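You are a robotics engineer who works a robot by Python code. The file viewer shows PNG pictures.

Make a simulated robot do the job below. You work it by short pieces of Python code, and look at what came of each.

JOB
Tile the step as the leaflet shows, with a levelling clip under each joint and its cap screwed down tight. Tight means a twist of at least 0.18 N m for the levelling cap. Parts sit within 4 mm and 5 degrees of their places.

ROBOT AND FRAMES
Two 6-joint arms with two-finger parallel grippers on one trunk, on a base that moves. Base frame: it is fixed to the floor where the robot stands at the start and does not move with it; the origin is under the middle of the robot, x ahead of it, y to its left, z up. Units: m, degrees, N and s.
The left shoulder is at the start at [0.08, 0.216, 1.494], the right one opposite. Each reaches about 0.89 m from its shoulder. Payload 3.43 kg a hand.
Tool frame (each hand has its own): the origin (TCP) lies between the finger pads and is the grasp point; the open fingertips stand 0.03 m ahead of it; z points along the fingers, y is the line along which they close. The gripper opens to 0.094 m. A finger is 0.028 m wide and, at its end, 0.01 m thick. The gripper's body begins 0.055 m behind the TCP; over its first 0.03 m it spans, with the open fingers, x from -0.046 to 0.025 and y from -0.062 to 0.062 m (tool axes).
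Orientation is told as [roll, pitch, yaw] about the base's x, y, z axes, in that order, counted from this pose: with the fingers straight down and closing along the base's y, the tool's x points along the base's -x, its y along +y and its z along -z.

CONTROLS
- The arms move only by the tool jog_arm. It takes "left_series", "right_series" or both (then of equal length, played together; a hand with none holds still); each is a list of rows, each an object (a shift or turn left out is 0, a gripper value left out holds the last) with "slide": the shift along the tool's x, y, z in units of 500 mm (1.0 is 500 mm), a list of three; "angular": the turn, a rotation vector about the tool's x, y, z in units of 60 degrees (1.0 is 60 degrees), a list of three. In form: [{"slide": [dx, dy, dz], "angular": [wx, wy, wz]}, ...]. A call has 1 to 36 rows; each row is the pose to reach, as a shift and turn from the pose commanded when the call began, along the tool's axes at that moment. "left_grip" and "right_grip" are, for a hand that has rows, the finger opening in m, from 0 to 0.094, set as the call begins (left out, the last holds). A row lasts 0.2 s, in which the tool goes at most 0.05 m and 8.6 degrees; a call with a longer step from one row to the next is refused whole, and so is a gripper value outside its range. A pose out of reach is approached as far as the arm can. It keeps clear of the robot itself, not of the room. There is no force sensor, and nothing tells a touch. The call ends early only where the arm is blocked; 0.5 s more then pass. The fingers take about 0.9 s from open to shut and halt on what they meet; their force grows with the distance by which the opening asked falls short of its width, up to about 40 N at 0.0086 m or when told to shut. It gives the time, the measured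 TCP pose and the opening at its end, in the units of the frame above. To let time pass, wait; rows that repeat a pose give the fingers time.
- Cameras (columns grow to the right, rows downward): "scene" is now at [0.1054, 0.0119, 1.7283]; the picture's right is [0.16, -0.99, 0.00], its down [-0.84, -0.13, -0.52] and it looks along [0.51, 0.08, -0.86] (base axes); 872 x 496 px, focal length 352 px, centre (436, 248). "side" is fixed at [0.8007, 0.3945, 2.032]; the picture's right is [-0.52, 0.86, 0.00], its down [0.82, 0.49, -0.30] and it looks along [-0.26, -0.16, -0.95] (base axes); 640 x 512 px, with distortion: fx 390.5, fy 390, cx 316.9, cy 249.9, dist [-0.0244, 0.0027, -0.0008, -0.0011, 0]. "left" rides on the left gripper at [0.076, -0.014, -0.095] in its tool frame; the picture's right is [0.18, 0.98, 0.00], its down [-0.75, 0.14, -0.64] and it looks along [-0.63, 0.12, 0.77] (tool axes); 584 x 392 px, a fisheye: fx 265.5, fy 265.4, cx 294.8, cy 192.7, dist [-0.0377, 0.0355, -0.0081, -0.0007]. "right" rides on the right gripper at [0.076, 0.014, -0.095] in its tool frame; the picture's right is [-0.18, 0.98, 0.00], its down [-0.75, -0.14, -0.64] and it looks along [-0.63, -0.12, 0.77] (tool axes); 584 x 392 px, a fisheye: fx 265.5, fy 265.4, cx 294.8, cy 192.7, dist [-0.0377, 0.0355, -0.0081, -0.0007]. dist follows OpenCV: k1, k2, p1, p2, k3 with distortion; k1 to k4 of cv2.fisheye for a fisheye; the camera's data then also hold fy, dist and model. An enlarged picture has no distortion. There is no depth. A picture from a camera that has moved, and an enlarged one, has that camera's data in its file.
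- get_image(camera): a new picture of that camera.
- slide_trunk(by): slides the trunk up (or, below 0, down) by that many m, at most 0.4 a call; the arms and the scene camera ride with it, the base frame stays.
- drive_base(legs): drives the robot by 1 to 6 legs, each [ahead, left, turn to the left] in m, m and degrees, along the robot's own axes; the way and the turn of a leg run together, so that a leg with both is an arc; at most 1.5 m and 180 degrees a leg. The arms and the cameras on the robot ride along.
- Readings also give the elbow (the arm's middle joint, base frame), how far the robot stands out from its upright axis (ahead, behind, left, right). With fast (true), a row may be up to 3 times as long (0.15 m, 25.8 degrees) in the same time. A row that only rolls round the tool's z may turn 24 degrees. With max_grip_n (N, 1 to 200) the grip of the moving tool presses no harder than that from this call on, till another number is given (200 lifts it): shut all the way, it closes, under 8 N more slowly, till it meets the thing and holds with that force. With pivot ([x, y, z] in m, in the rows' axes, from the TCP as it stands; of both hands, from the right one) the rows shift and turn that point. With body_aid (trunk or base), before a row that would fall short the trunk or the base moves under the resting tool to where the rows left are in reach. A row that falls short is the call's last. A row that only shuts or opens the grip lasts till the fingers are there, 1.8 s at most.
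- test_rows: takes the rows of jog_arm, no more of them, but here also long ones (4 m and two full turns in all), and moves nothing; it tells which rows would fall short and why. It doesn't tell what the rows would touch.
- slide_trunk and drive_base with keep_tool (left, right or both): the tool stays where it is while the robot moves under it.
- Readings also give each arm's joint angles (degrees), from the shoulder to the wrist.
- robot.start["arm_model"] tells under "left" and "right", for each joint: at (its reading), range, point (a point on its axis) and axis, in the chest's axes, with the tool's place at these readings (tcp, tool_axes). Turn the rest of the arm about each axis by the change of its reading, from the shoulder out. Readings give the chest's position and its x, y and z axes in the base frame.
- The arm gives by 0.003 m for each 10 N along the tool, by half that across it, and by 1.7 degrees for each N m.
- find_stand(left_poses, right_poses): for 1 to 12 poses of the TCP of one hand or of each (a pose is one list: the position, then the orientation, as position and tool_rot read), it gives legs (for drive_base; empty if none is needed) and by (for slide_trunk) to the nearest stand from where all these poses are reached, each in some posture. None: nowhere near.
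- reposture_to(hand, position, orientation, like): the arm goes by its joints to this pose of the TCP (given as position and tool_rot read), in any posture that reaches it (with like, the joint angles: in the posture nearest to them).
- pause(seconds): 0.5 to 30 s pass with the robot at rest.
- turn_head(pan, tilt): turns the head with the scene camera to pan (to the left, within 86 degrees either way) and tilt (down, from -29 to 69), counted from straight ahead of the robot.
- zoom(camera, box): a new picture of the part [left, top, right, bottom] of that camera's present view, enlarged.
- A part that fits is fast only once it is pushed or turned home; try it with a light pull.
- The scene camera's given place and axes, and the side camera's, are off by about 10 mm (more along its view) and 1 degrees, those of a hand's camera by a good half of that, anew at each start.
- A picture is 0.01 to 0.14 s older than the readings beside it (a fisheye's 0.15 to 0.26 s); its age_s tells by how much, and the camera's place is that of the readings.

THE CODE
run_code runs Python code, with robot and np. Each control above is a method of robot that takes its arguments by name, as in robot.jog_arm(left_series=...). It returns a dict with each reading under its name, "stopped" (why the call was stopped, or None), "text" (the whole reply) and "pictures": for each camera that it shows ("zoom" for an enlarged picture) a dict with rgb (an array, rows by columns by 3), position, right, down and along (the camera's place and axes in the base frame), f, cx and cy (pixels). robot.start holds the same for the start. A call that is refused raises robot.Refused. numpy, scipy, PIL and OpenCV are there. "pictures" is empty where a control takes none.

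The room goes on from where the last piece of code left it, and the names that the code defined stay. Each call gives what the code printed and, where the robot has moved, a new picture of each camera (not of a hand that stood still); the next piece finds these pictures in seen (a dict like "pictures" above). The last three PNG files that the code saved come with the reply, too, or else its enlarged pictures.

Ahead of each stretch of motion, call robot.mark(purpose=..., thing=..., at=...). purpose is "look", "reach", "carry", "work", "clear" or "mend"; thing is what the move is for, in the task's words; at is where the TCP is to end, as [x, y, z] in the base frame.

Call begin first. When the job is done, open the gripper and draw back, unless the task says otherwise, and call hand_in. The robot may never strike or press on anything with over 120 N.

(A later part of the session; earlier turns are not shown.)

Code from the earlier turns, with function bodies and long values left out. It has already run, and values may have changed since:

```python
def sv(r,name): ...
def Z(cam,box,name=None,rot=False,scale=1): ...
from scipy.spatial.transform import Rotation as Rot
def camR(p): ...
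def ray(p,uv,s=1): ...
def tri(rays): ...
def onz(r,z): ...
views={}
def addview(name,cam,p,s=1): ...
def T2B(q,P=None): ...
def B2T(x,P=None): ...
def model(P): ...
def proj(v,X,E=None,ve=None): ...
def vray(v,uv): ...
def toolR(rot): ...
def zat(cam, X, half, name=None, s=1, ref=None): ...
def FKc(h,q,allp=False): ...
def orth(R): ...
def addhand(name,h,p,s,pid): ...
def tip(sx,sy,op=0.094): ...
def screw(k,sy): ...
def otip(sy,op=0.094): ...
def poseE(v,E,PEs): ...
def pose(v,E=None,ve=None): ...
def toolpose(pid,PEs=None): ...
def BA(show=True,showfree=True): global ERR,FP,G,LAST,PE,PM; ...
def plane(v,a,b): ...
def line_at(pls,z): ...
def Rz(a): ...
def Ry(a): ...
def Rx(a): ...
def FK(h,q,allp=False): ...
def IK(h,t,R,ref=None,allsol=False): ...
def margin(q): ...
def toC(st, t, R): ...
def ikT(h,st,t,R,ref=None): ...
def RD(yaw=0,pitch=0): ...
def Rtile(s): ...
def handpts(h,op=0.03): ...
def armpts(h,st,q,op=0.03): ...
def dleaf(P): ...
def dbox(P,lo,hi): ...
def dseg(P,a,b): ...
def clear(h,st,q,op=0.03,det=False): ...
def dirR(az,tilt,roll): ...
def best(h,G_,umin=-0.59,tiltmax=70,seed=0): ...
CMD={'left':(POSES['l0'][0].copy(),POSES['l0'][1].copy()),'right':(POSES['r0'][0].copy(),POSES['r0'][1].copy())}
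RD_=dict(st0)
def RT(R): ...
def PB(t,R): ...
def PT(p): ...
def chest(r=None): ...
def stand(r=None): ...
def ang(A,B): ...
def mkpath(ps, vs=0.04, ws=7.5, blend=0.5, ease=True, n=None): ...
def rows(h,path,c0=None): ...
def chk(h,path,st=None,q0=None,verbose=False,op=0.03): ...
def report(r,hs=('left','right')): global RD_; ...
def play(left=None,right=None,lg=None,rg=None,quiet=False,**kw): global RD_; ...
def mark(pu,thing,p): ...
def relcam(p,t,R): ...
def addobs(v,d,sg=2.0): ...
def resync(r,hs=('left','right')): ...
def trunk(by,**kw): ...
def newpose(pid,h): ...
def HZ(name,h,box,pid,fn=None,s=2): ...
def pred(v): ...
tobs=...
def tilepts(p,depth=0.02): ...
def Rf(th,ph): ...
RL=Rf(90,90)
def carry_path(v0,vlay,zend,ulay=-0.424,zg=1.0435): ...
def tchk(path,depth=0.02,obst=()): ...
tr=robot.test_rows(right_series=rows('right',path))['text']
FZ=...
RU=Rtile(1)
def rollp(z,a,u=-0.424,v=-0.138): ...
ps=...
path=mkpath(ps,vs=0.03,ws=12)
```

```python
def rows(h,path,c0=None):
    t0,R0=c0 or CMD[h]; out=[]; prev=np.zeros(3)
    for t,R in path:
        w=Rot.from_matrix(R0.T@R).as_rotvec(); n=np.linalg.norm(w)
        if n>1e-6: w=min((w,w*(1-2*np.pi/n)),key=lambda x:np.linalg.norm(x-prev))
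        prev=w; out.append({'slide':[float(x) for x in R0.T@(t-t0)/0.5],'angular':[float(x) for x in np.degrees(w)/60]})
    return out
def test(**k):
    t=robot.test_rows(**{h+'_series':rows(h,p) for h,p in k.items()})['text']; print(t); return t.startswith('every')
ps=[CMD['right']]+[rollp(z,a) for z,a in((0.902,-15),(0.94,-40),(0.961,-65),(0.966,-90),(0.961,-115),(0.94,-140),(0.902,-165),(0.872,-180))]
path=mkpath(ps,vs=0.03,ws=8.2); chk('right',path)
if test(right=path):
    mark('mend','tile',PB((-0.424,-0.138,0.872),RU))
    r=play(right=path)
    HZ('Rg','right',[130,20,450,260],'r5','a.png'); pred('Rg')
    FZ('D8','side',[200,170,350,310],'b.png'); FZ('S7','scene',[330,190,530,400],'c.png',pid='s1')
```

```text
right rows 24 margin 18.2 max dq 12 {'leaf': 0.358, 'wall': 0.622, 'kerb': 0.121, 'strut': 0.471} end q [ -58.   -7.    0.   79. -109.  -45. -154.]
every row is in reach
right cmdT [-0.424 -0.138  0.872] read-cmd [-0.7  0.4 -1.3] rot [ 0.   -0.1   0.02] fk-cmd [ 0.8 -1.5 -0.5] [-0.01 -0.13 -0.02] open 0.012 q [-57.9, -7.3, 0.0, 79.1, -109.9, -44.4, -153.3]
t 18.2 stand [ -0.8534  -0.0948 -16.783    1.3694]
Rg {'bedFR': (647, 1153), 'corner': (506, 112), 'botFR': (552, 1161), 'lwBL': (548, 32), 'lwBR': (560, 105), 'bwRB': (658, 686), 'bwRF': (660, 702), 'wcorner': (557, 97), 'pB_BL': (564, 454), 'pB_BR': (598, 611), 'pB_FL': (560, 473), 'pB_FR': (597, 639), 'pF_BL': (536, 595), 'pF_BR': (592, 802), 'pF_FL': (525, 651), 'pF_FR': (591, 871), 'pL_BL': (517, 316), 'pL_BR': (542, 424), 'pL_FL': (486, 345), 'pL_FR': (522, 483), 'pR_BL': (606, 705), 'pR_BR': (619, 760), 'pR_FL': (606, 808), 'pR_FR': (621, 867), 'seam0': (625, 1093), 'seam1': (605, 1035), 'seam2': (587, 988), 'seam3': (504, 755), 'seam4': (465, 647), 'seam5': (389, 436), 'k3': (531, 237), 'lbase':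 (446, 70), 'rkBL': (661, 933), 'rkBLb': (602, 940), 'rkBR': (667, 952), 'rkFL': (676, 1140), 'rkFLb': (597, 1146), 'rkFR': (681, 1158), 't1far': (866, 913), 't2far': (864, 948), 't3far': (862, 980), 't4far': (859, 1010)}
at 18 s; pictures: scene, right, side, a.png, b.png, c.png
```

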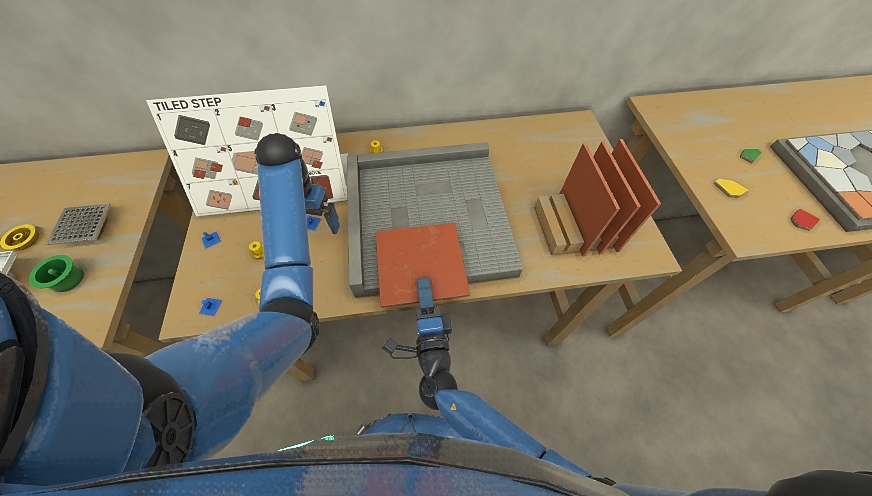

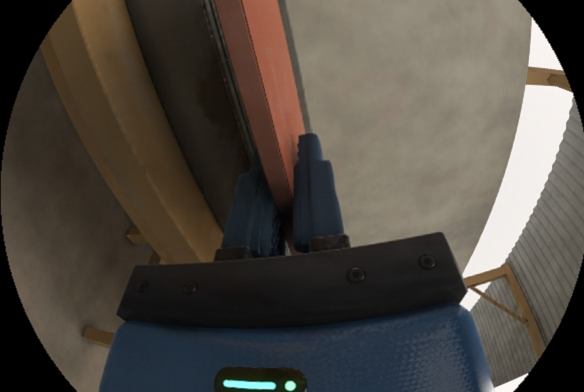

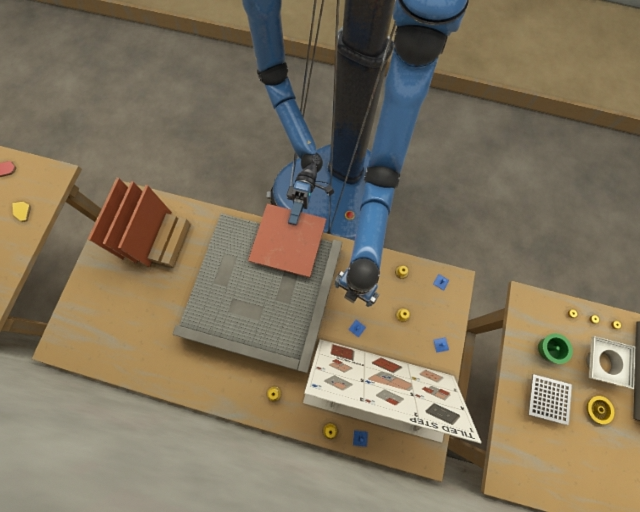

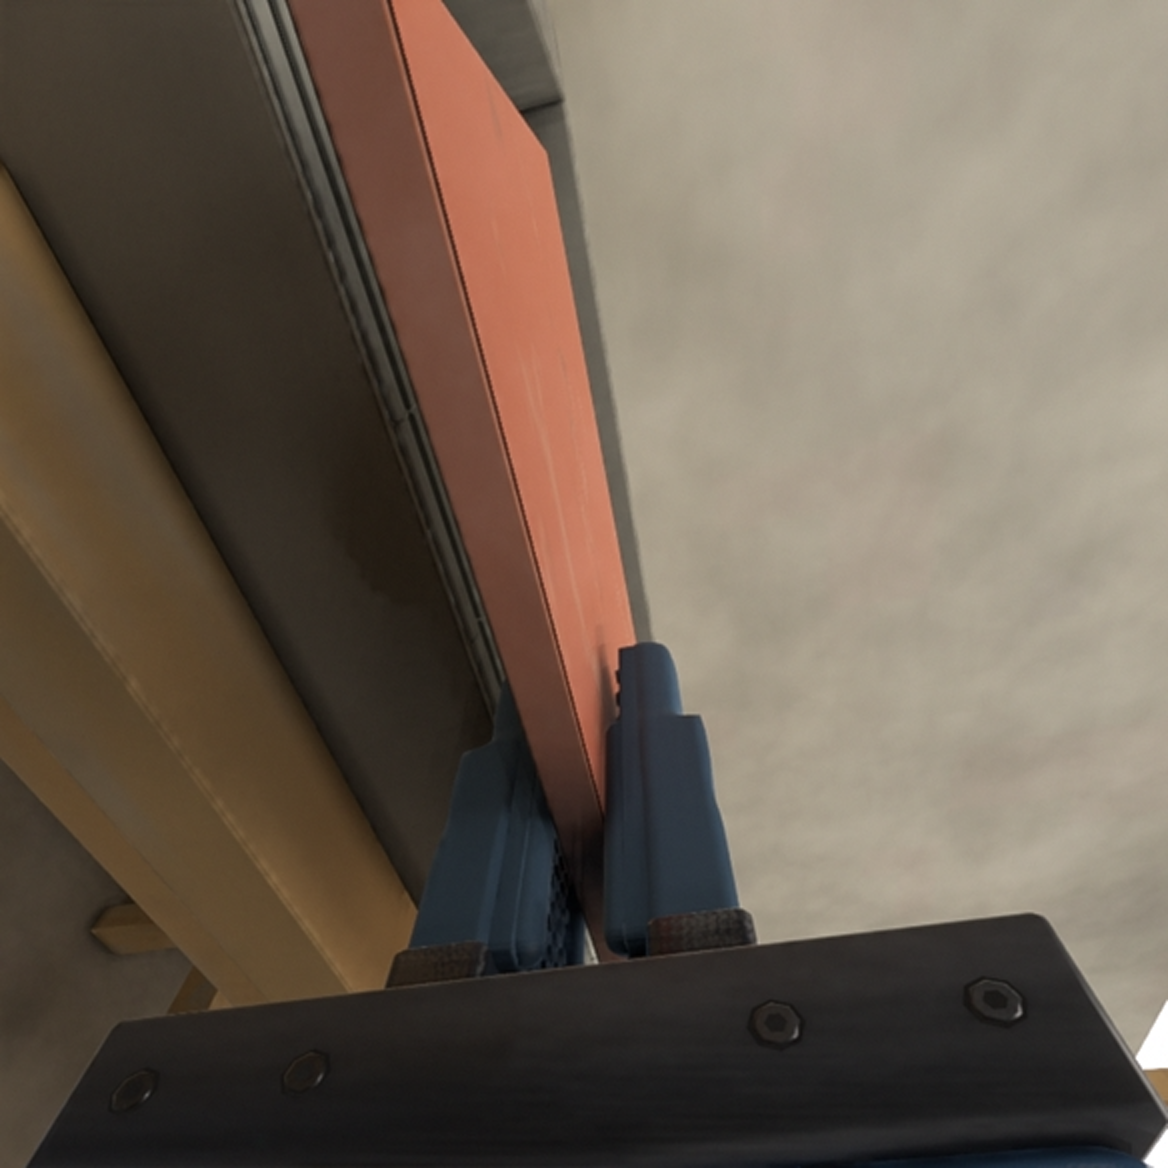

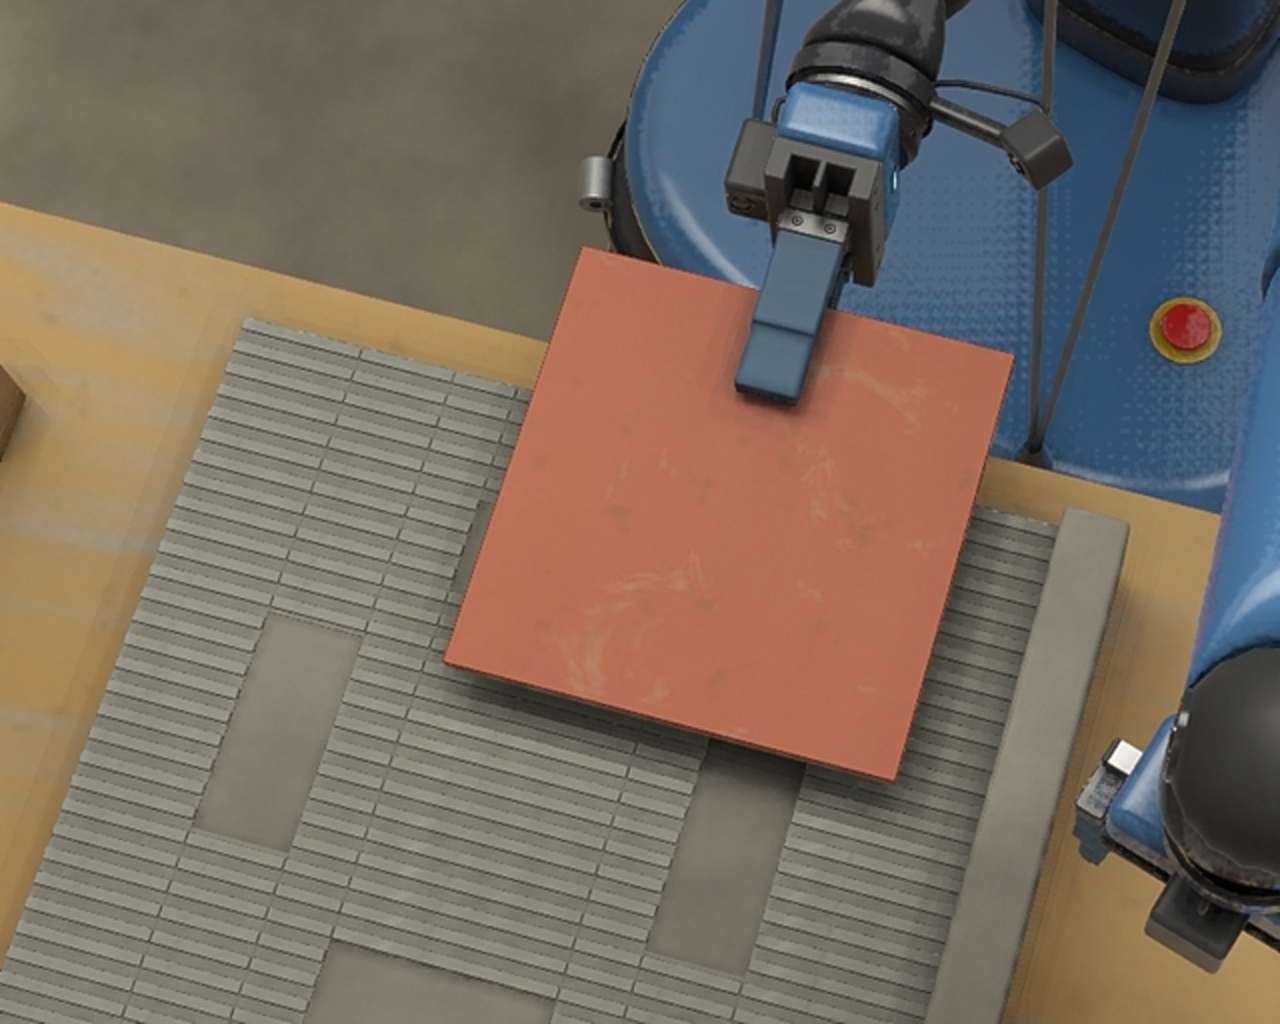

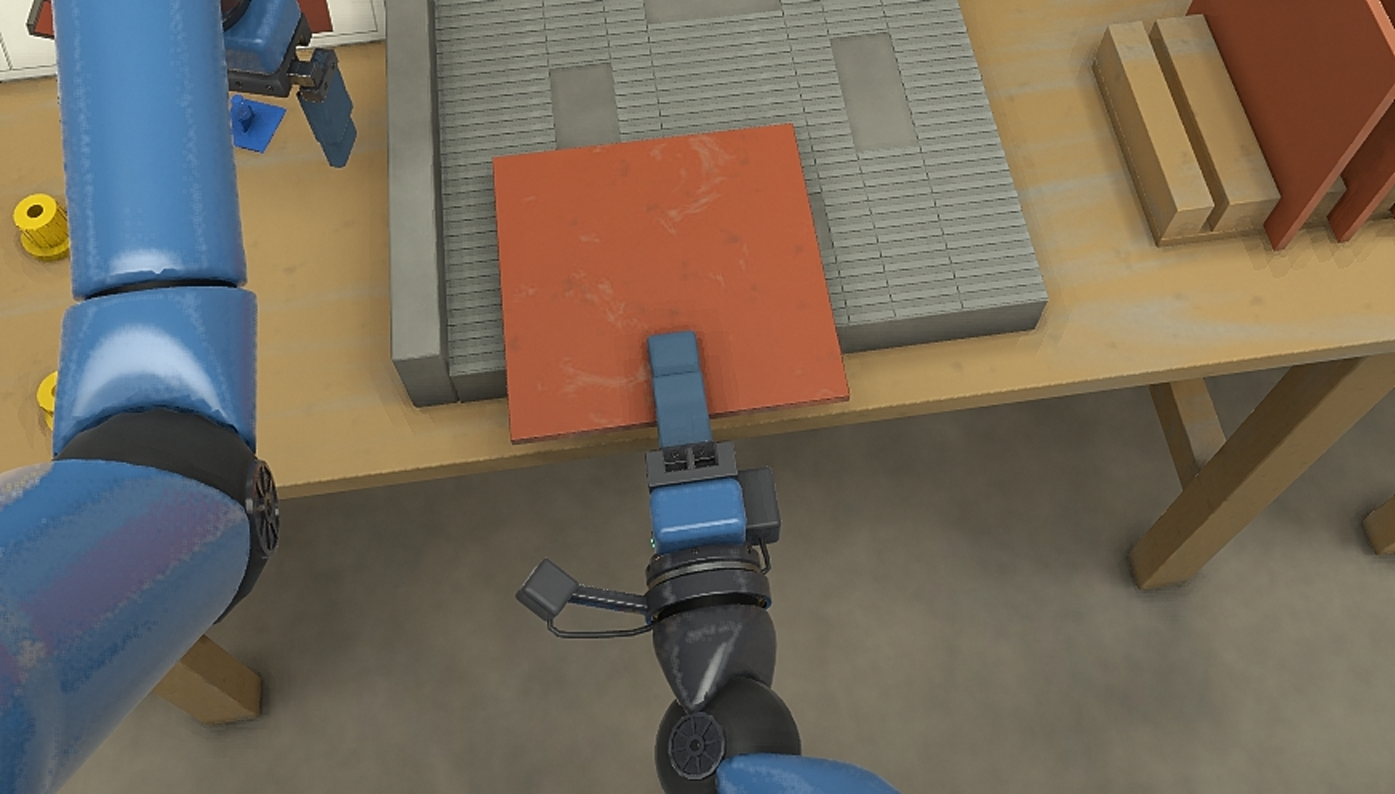

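```python
addobs('S7',{'bedFR':(1047,298),'botFR':(1037,328),'lwFL':(392,359),'lwFR':(444,353),'botFL':(414,407),'seam0':(960,309),'seam1':(892,317),'pL_BL':(550,69),'pL_BR':(611,63),'pR_BL':(830,39),'pR_BR':(889,32),'pR_FR':(919,146),'pR_FL':(859,152),'pB_FL':(648,23),'pB_FR':(781,9),'k2':(36,211),'rkFL':(1174,211),'rkBL':(1109,25),'rkFLb':(1156,245),
 'TaFL':(511,438),'TaFR':(849,396),'TaBL':(493,157),'TaBR':(794,123)})
addobs('D8',{'TaFL':(1015,354),'TaFR':(582,246),'TaBL':(895,777),'TaBR':(445,660),'bedFR':(247,317),'seam0':(363,347),'seam1':(456,371)})
addobs('Rf',{'lfTR':(427,638)}); addobs('Rg',{'wcorner':(562,101),'seam5':(395,424),'seam4':(472,626)},5)
tobs+=[('D8','r5',otip(1,0.012),(768,394),4),('S7','r5',otip(1,0.012),(671,333),3),('D7','r4',otip(-1,0.012),(768,399),4),('S6','r4',otip(-1,0.012),(669,330),3)]
BA(showfree=False)
for k in('TaFL','TaFR','TaBL','TaBR'): print(k,B2T(FP[k]))
print(PT(toolpose('r5')))
```

```text
rms 0.6107640993066386 bad [(('Rg', 'seam4'), 3.1)]
ox=0.7918(0.9) oy=0.3368(0.8) yaw=16.7616(77.4) zb=0.8443(0.8) zt=0.7997(1.0) zw=0.8729(0.9) W=0.0283(0.5) Lu=0.3824(0.8) Lv=0.3828(0.8) v1=-0.0799(0.4) v2=-0.1231(0.5) v3=-0.1533(0.5) v4=-0.2527(0.6) v5=-0.2829(0.6) v6=-0.3264(0.7) u1=-0.0810(0.8) u2=-0.1229(0.8) u3=-0.1543(0.6) u4=-0.2535(0.7) u5=-0.2841(0.8) u6=-0.3272(0.8)
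fw=0.0137 fz=0.0295 fy=0.0010 sa=0.0218 sb=0.0397 sx=0.0240 sz=-0.0645 oy=0.0085 oz=0.0293
scene [0.0582 1.6957 3.2994] [0.1343 0.4375 0.0835]
side [ -0.308  -12.1287  -5.6193] [-0.4292 -0.0506 -0.8119]
left [ -3.1139   4.2472 -14.2587] [-0.4824  0.0526 -0.6418]
right [ 3.1968 -0.6372 -3.6783] [ 0.2833 -0.3054  0.2404]
l0 [ 0.2 -0.2  0.2] [ 0.02 -0.03  0.01]
l1 [0.  0.9 0.5] [ 0.03 -0.14  0.01]
r0 [-0.4 -1.1  0.4] [-0.07  0.07 -0.02]
r1 [-0.   0.8 -0.9] [0.34 0.03 0.04]
r2 [-0.1  0.2 -0.1] [-0.02 -0.06 -0.05]
r4 [0.2 0.1 0. ] [ 0.01  0.01 -0.05]
r5 [ 0.  -0.6 -0.4] [-0.02  0.01  0.03]
s0 [ 0.   0.1 -0.1] [ 0.01  0.   -0.02]
s1 [-0.  -0.1  0.1] [-0.01 -0.01  0.02]
TaFL [-0.4442 -0.0394  0.8763]
TaFR [-0.4443 -0.2387  0.8738]
TaBL [-0.2466 -0.0394  0.8761]
TaBR [-0.2458 -0.2383  0.8745]
(array([-0.4245, -0.1384,  0.8703]), array([[-0.0012, -0.0014,  1.    ],
       [ 1.    ,  0.0003,  0.0012],
       [-0.0003,  1.    ,  0.0014]]))
at 18 s; pictures: none, as the robot has not moved
```

```python
lay=PB((-0.421,-0.138,0.8487),RU)
mark('carry','tile',lay)
p=mkpath([CMD['right'],lay],vs=0.008)
if test(right=p): r=play(right=p)
def jpath(h,qs,st=None,vs=0.042,ws=7.8,ease=True):
    # path through joint-space waypoints, resampled to row limits
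    c,C=chest(); qs=[np.array(q,float) for q in qs]; dense=[]
    from scipy.interpolate import PchipInterpolator
    k=np.concatenate([[0],np.cumsum([np.abs(b-a).max() for a,b in zip(qs,qs[1:])])]); f=PchipInterpolator(k,np.array(qs))
    for s in np.linspace(0,k[-1],120):
        t,R=FK(h,f(s)); dense.append((c+C@t,C@R))
    return dense
def dpath(h,dense,vs=0.042,ws=7.8,n=None):
    # remove the small offset between the model and the commanded pose at the start
    dt=CMD[h][0]-dense[0][0]; dw=Rot.from_matrix(CMD[h][1]@dense[0][1].T).as_rotvec(); N=len(dense)
    d=[(t+dt*(1-i/(N-1)),Rot.from_rotvec(dw*(1-i/(N-1))).as_matrix()@R) for i,(t,R) in enumerate(dense)]
    return mkpath(d,vs=vs,ws=ws,n=n)
st=stand()
for z in(0.877,0.90,0.93): print(z,ikT('left',st,(-0.463,-0.138,z),RD()))
print(ikT('left',st,(-0.216,-0.102,0.877),RD()))
q1=ikT('right',st,(-0.485,-0.19,0.85),RU,np.array(RD_['right_joint angles'])); print(q1)
for q in ([20,-10,0,105,0,-95,-20],[30,-15,0,115,0,-100,-30]):
    t,R=FK('right',q); print(t)
```

```text
every row is in reach
right cmdT [-0.421  -0.138   0.8487] read-cmd [0.2 0.6 1. ] rot [ 0.   -0.5   0.04] fk-cmd [ 1.   1.5 -0. ] [ 0.01 -0.51  0.11] open 0.012 q [-57.6, -4.8, 0.0, 71.7, -115.1, -46.1, -146.4]
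t 19.5 stand [ -0.854   -0.0934 -16.7616   1.3694]
0.877 [ -25.3161   -1.1845    0.      111.4547    0.     -110.2703   42.0777]
0.9 [ -25.3161   -0.1867    0.      114.6339    0.     -114.4472   42.0777]
0.93 [ -25.3161    1.5229    0.      118.433     0.     -119.9559   42.0777]
[ -4.2662  30.4452   0.      67.249    0.     -97.6941  21.0278]
[ -58.2979  -17.6753    0.       83.6243 -114.7054  -46.8783 -146.0575]
[ 0.3551 -0.3159 -0.5771]
[ 0.3058 -0.3462 -0.5456]
at 20 s; pictures: scene, right, side
```

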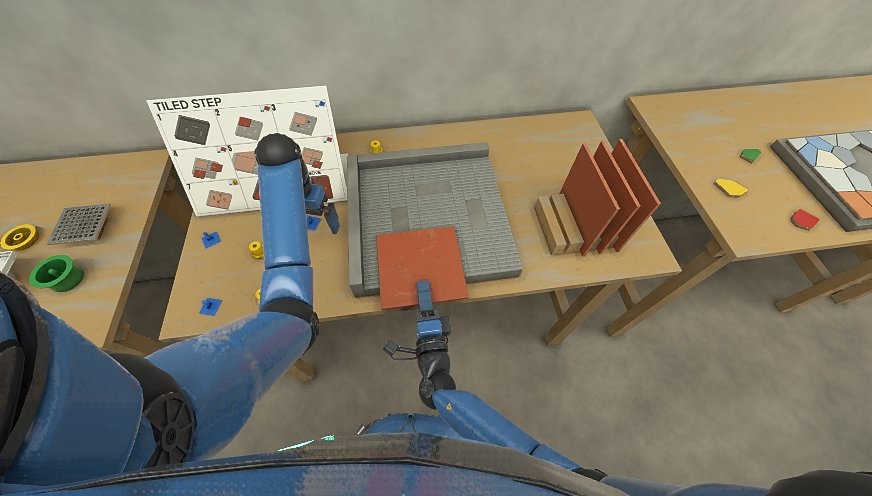

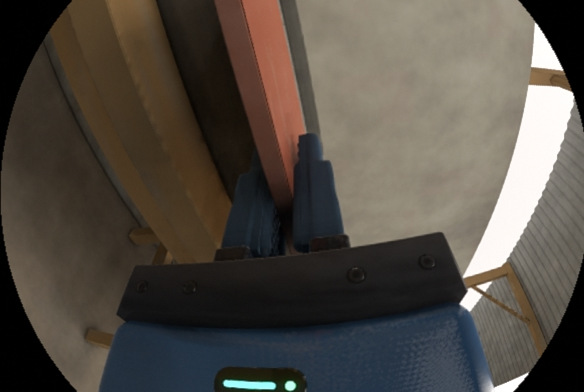

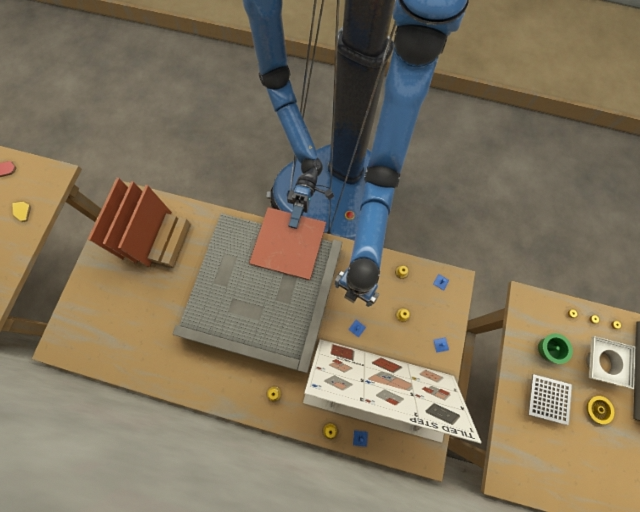

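```python
PARK=[22,-5,0,112,0,-100,-25]
def umax(h,path,st=None):
    out=[]
    H=handpts(h,0.03)
    for p in path:
        t,R=PT(p); P=t+H[:,:3]@R.T; out.append((t.round(3).tolist(),round(float((P[:,0]+H[:,3]).max()),3)))
    return out
back=[CMD['right'],PB((-0.452,-0.15,0.8487),RU),PB((-0.485,-0.19,0.85),RU)]
dense=jpath('right',[q1,[-15,-24,0,105,-75,-60,-105],PARK])
pr=mkpath(back+dense[2:],vs=[0.02,0.03]+[0.042]*(len(dense)-2),ws=7.8)
chk('right',pr); print(umax('right',pr))
pl=mkpath([CMD['left'],PB((-0.36,0.02,0.915),RD(-8,5)),PB((-0.462,-0.11,0.905),RD(0,5)),PB((-0.468,-0.138,0.892),RD(0,1)),PB((-0.466,-0.138,0.878),RD())],vs=[0.035,0.035,0.02,0.01])
chk('left',pl,op=0.094); print(len(pr),len(pl)); test(right=pr); 
```

```text
right rows 39 margin 15.0 max dq 5 {'leaf': 0.36, 'wall': 0.625, 'kerb': 0.128, 'strut': 0.493} end q [  22.   -5.    0.  112.   -0. -100.  -25.]
[([-0.427, -0.14, 0.849], -0.397), ([-0.444, -0.147, 0.849], -0.414), ([-0.462, -0.162, 0.849], -0.432), ([-0.479, -0.185, 0.85], -0.449), ([-0.481, -0.213, 0.854], -0.45), ([-0.477, -0.242, 0.858], -0.446), ([-0.475, -0.271, 0.863], -0.443), ([-0.476, -0.299, 0.868], -0.442), ([-0.478, -0.326, 0.872], -0.444), ([-0.482, -0.352, 0.876], -0.447), ([-0.488, -0.377, 0.879], -0.452), ([-0.495, -0.4, 0.882], -0.459), ([-0.503, -0.422, 0.884], -0.467), ([-0.513, -0.442, 0.885], -0.476), ([-0.523, -0.46, 0.885], -0.486), ([-0.534, -0.477, 0.883], -0.498), ([-0.546, -0.491, 0.88], -0.51), ([-0.557, -0.503, 0.876], -0.522), ([-0.569, -0.514, 0.87], -0.534), ([-0.58, -0.523, 0.864], -0.546), ([-0.59, -0.53, 0.859], -0.553), ([-0.6, -0.537, 0.854], -0.561), ([-0.609, -0.542, 0.849], -0.565), ([-0.617, -0.546, 0.844], -0.569), ([-0.625, -0.549, 0.839], -0.573), ([-0.631, -0.552, 0.835], -0.576), ([-0.635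, -0.553, 0.831], -0.579), ([-0.639, -0.554, 0.828], -0.581), ([-0.641, -0.554, 0.825], -0.583), ([-0.641, -0.554, 0.823], -0.585), ([-0.64, -0.553, 0.822], -0.586), ([-0.637, -0.552, 0.822], -0.584), ([-0.632, -0.551, 0.823], -0.579), ([-0.626, -0.55, 0.825], -0.573), ([-0.617, -0.548, 0.829], -0.567), ([-0.606, -0.546, 0.835], -0.559), ([-0.592, -0.543, 0.844], -0.547), ([-0.577, -0.54, 0.855], -0.535), ([-0.571, -0.539, 0.859], -0.53)]
left rows 14 margin 2.0 max dq 8 {'leaf': 0.16, 'wall': 0.418, 'kerb': 0.011, 'strut': 0.206} end q [ -26.   -1.    0.  112.   -0. -110.   42.]
39 14
Traceback (most recent call last):
  File "code31", line 14, in <module>
    chk('left',pl,op=0.094); print(len(pr),len(pl)); test(right=pr);
                                                     ~~~~^^^^^^^^^^
  File "code28", line 10, in test
    t=robot.test_rows(**{h+'_series':rows(h,p) for h,p in k.items()})['text']; print(t); return t.startswith('every')
      ~~~~~~~~~~~~~~~^^^^^^^^^^^^^^^^^^^^^^^^^^^^^^^^^^^^^^^^^^^^^^^^
Refused: the rows must be a list of 1 to 36 entries
at 20 s; pictures: none, as the robot has not moved
```

```python
PARK=[15,-5,0,110,0,-98,-35]
dense=jpath('right',[q1,[-18,-18,0,100,-62,-68,-92],PARK])
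pr=mkpath(back+dense[2:],vs=[0.02,0.035]+[0.045]*(len(dense)-2),ws=8.4)
chk('right',pr); um=umax('right',pr); print(um[4:12],max(x[1] for x in um[4:]))
pl=mkpath([CMD['left'],PB((-0.35,0.03,0.925),RD(-8,7)),PB((-0.462,-0.11,0.908),RD(0,6)),PB((-0.468,-0.138,0.892),RD(0,1)),PB((-0.466,-0.138,0.878),RD())],vs=[0.035,0.035,0.02,0.012],n=min(len(pr),28))
chk('left',pl,op=0.094)
dmin=9
for a,b in zip(pl+[pl[-1]]*9,pr):
    Ha=handpts('left',0.094);Hb=handpts('right'); A=a[0]+Ha[:,:3]@a[1].T; B=b[0]+Hb[:,:3]@b[1].T
    dmin=min(dmin,(np.linalg.norm(A[:,None]-B[None],axis=2)-Ha[:,3:4]-Hb[:,3]).min())
print('hands apart',dmin)
if len(pr)<=36 and dmin>0.04 and test(right=pr,left=pl+[pl[-1]]*(len(pr)-len(pl))):
    mark('clear','tile',pr[-1])
    play(right=[CMD['right']],rg=0.03)
    mark('reach','tile',pl[-1])
    r=play(left=pl,right=pr)
    HZ('Lf','left',[130,40,460,280],'l2','a.png'); pred('Lf')
    FZ('D9','side',[200,170,350,310],'b.png'); FZ('S8','scene',[330,190,530,400],'c.png',pid='s1')
```

```text
right rows 34 margin 17.0 max dq 5 {'leaf': 0.36, 'wall': 0.625, 'kerb': 0.128, 'strut': 0.493} end q [ 15.  -5.   0. 110.  -0. -98. -35.]
[([-0.477, -0.217, 0.854], -0.446), ([-0.471, -0.241, 0.857], -0.439), ([-0.467, -0.266, 0.86], -0.434), ([-0.465, -0.29, 0.862], -0.432), ([-0.465, -0.313, 0.863], -0.431), ([-0.467, -0.336, 0.863], -0.432), ([-0.47, -0.358, 0.862], -0.434), ([-0.475, -0.379, 0.861], -0.439)] -0.431
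left rows 28 margin 2.2 max dq 4 {'leaf': 0.156, 'wall': 0.412, 'kerb': 0.017, 'strut': 0.201} end q [ -26.   -1.    0.  112.   -0. -110.   42.]
hands apart 0.16306612661072215
every row is in reach
right cmdT [-0.421  -0.138   0.8487] read-cmd [-0.4 -0.4 -1.6] rot [-0.1  -0.    0.04] fk-cmd [ 0.6  0.5 -1.4] [-0.01 -0.    0.1 ] open 0.0303 q [-57.5, -5.0, 0.0, 72.0, -114.5, -45.7, -146.9]
t 21.1 stand [ -0.854   -0.0933 -16.7616   1.3693]
left cmdT [-0.466 -0.138  0.878] read-cmd [ 1.4  0.1 -1.6] rot [ 0.1  -0.4  -0.06] fk-cmd [ 1.   1.1 -1.2] [ 0.01 -0.27  0.01] open 0.094 q [-25.5, -1.6, 0.0, 111.9, -0.2, -110.1, 42.2]
right cmdT [-0.5453 -0.5053  0.8484] read-cmd [-1.8 -1.  -1.8] rot [ 0.03 -0.08  0.  ] fk-cmd [ 0.4  0.4 -1.7] [ 0.01 -0.01  0.  ] open 0.0303 q [14.9, -5.0, 0.0, 109.7, 0.0, -97.7, -34.9]
t 28.2 stand [ -0.8542  -0.0934 -16.7616   1.3693]
Lf {'bedFL': (950, 876), 'botFL': (971, 790), 'lwFL': (1071, 964), 'lwFR': (988, 954), 'pB_BL': (438, 1149), 'pB_BR': (262, 1136), 'pB_FL': (442, 1123), 'pB_FR': (254, 1108), 'pF_BL': (466, 976), 'pF_BR': (205, 949), 'pF_FL': (476, 916), 'pF_FR': (185, 883), 'pL_BL': (584, 1112), 'pL_BR': (503, 1105), 'pL_FL': (628, 1028), 'pL_FR': (530, 1018), 'pR_BL': (183, 1080), 'pR_BR': (90, 1072), 'pR_FL': (139, 981), 'pR_FR': (23, 969), 'seam1': (39, 756), 'seam2': (151, 771), 'seam3': (493, 816), 'seam4': (589, 829), 'seam5': (721, 846), 'TaBL': (721, 1120), 'TaBR': (227, 1076), 'TaFL': (991, 813), 'TaFR': (89, 673), 'c1a': (932, 1055), 'c1b': (973, 1070), 'c1c': (920, 1092), 'c1d': (880, 1078), 'lfBR': (735, 1105), 's1': (946, 1130)}
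at 28 s; pictures: scene, right, left, side, a.png, b.png, c.png
```

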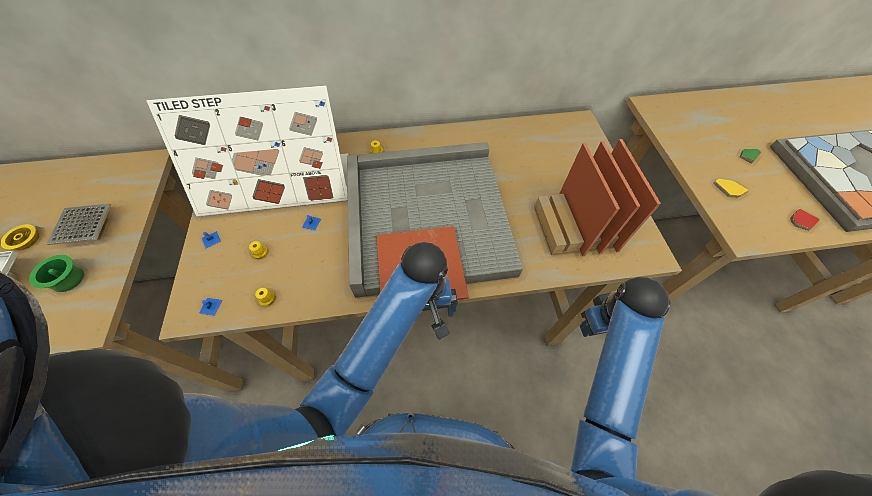

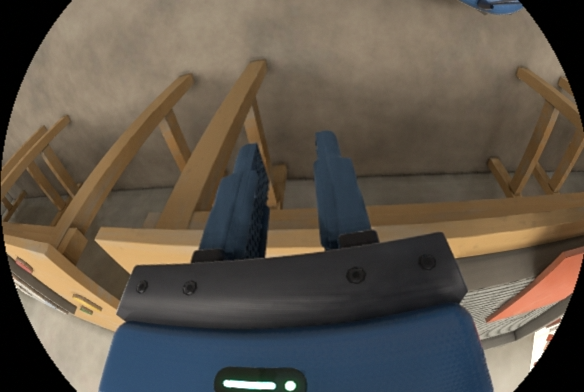

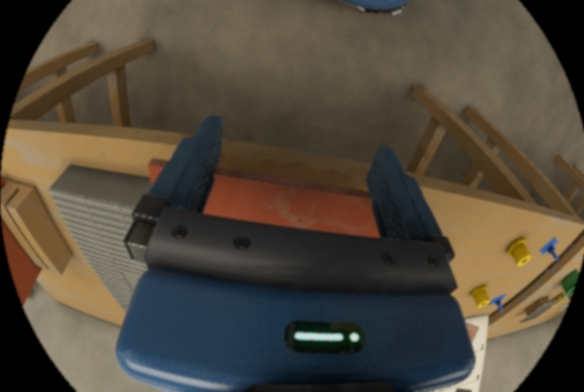

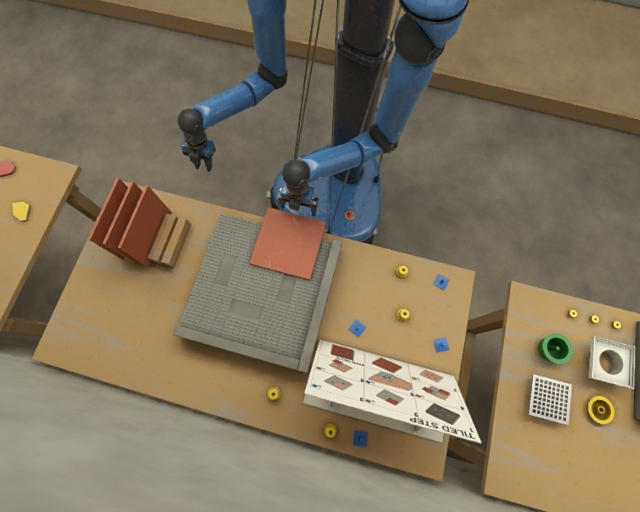

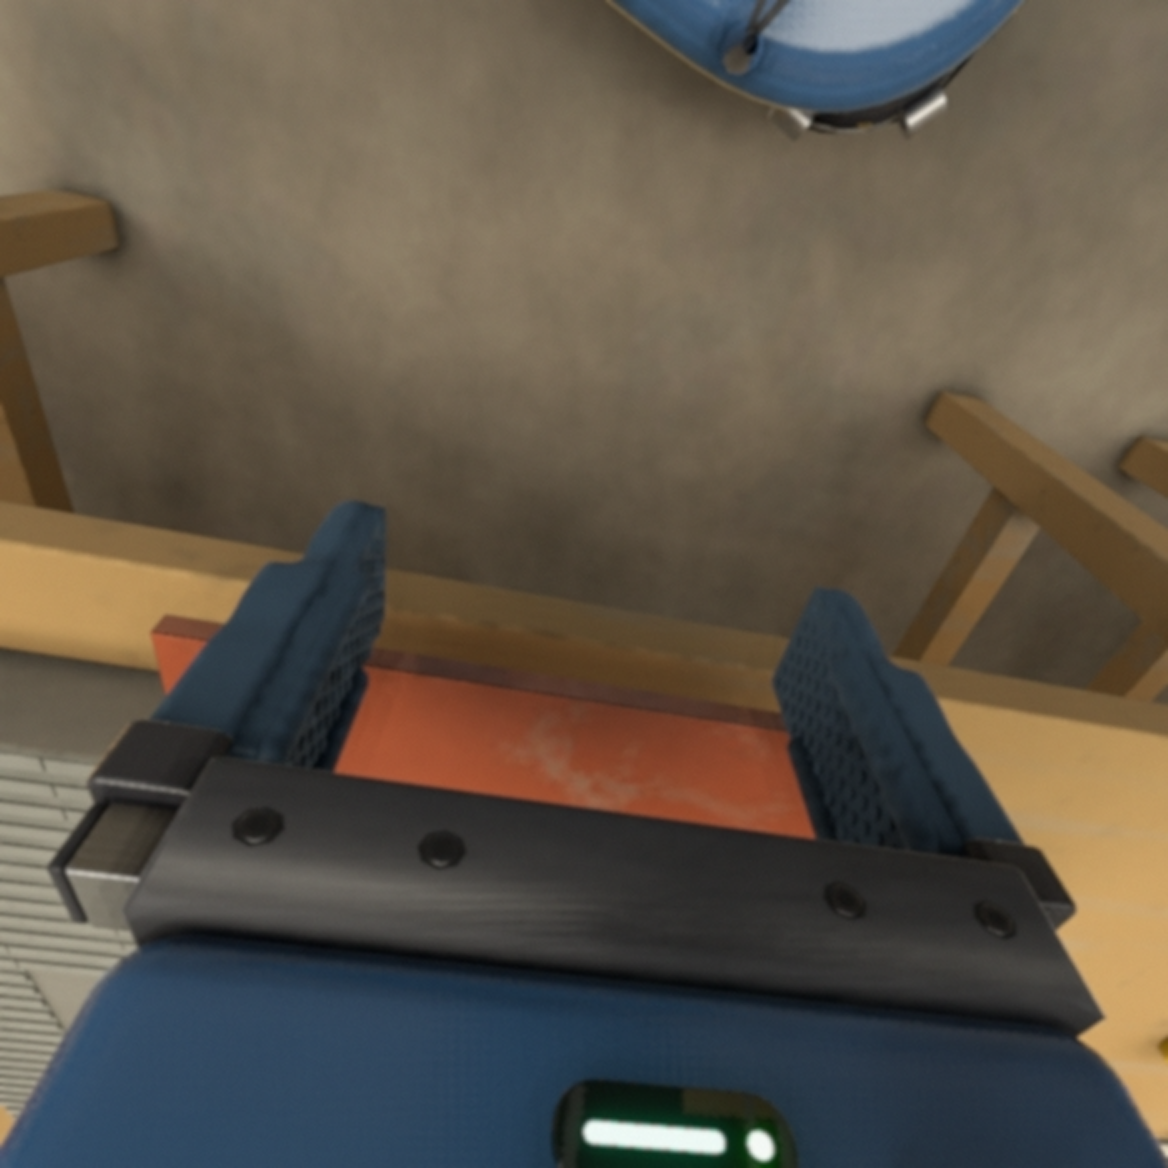

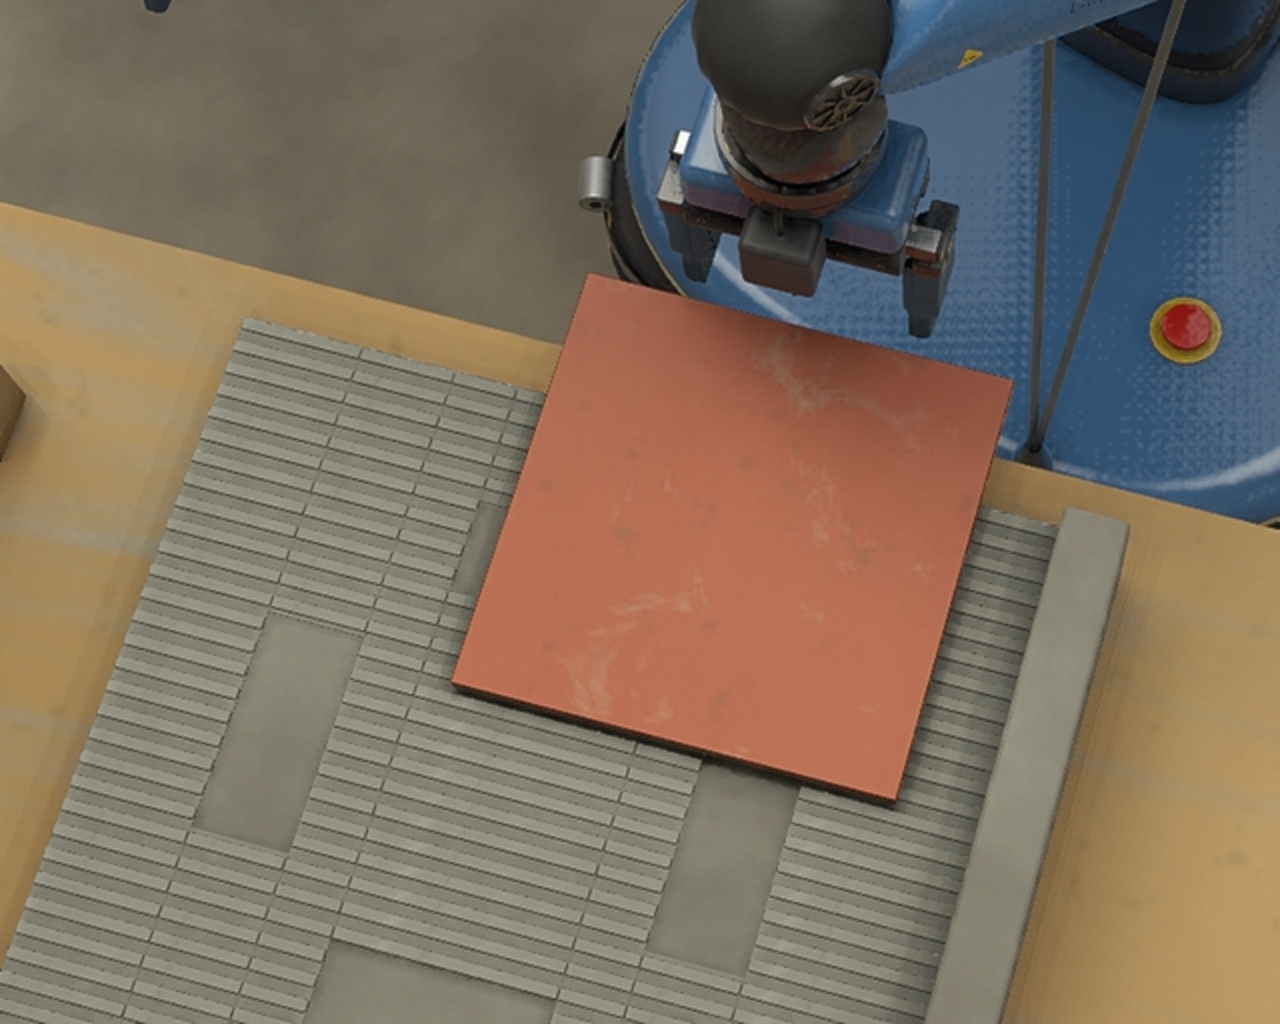

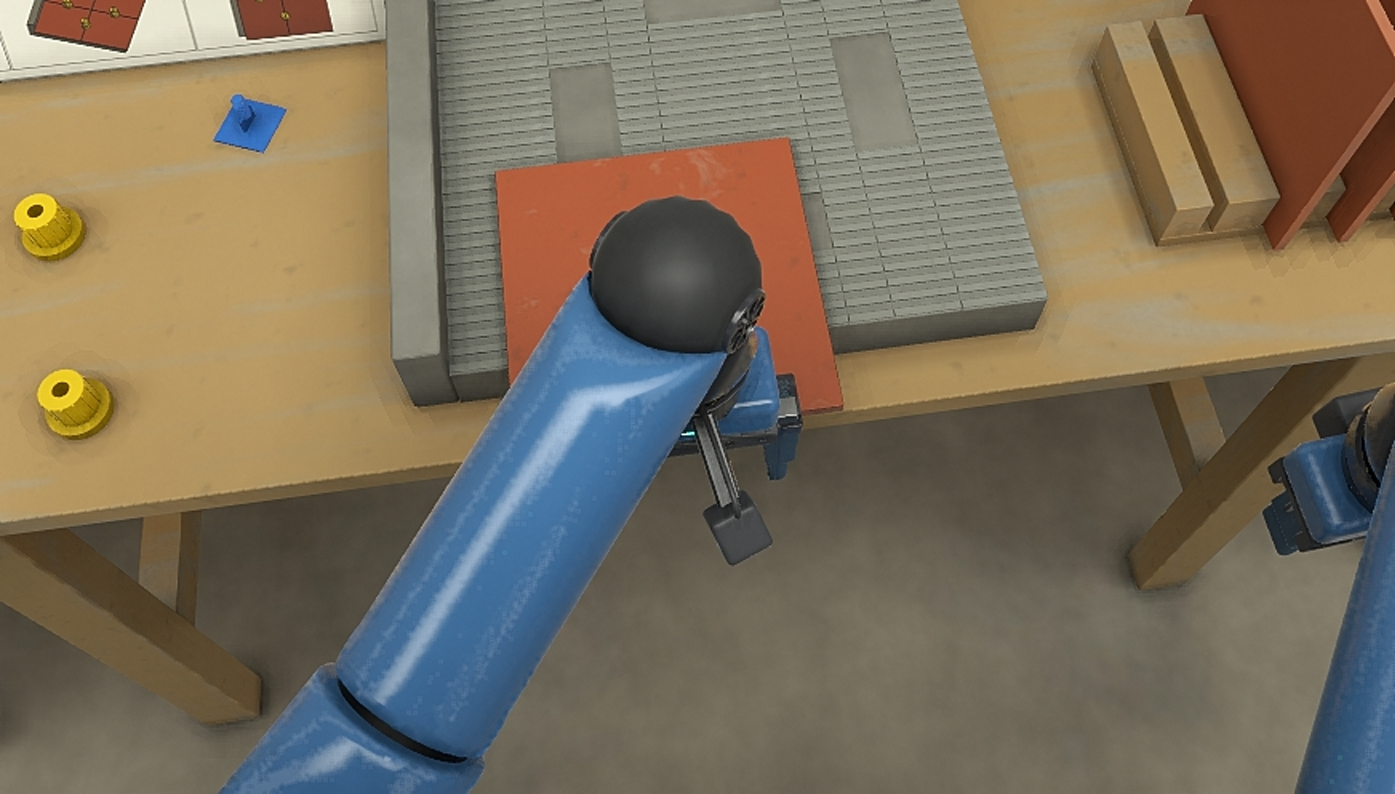

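```python
addobs('D9',{'TbFL':(1012,379),'TbFR':(588,273),'TbBL':(896,797),'TbBR':(453,680)}); addobs('S8',{'TbFR':(843,407),'TbBL':(496,171),'TbBR':(788,137),'k1':(60,389),'c1a':(263,153),'c1b':(214,141),'c1d':(287,109),'s1':(238,100)})
addobs('Lf',{'TbFR':(151,633),'seam1':(42,757)},3)
HZ('Lg','left',[40,150,200,290],'l2','a.png'); pred('Lg')
HZ('Lh','left',[460,220,584,330],'l2','b.png'); pred('Lh')
F2=Z('scene',[295,168,345,206],'c.png',False,1.6)
```

```text
Lg {'bedFR': (203, 394), 'botFR': (410, 268), 'bwRB': (779, 1139), 'bwRF': (758, 1121), 'pB_BR': (1082, 1001), 'pB_FR': (1070, 962), 'pF_BR': (1001, 739), 'pF_FR': (973, 646), 'pR_BL': (971, 922), 'pR_BR': (840, 912), 'pR_FL': (909, 783), 'pR_FR': (746, 768), 'seam0': (531, 437), 'seam1': (768, 468), 'seam2': (925, 489), 'TaBR': (1033, 917), 'TaFR': (839, 352), 'rkBL': (276, 858), 'rkBLb': (412, 723), 'rkBR': (182, 855), 'rkFLb': (60, 371)}
Lh {'bedFL': (238, 65), 'lwFL': (339, 139), 'lwFR': (269, 130), 'lwBL': (17, 393), 'seam5': (46, 40), 'TaBL': (46, 269), 'TaFL': (272, 12), 'c1a': (223, 214), 'c1b': (257, 227), 'c1c': (212, 245), 'c1d': (179, 234), 'c2a': (519, 243), 'c2b': (579, 237), 'c2c': (557, 257), 'c2d': (500, 262), 'c3a': (730, 117), 'c3b': (760, 134), 'k1': (648, 142), 'k2': (481, 252), 'k4': (73, 381), 'lfBL': (512, 298), 'lfBR': (58, 257), 'lfTL': (614, 783), 'lfTR': (48, 802), 's1': (234, 278), 's2': (570, 294)}
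at 28 s; pictures: a.png, b.png, c.png
```

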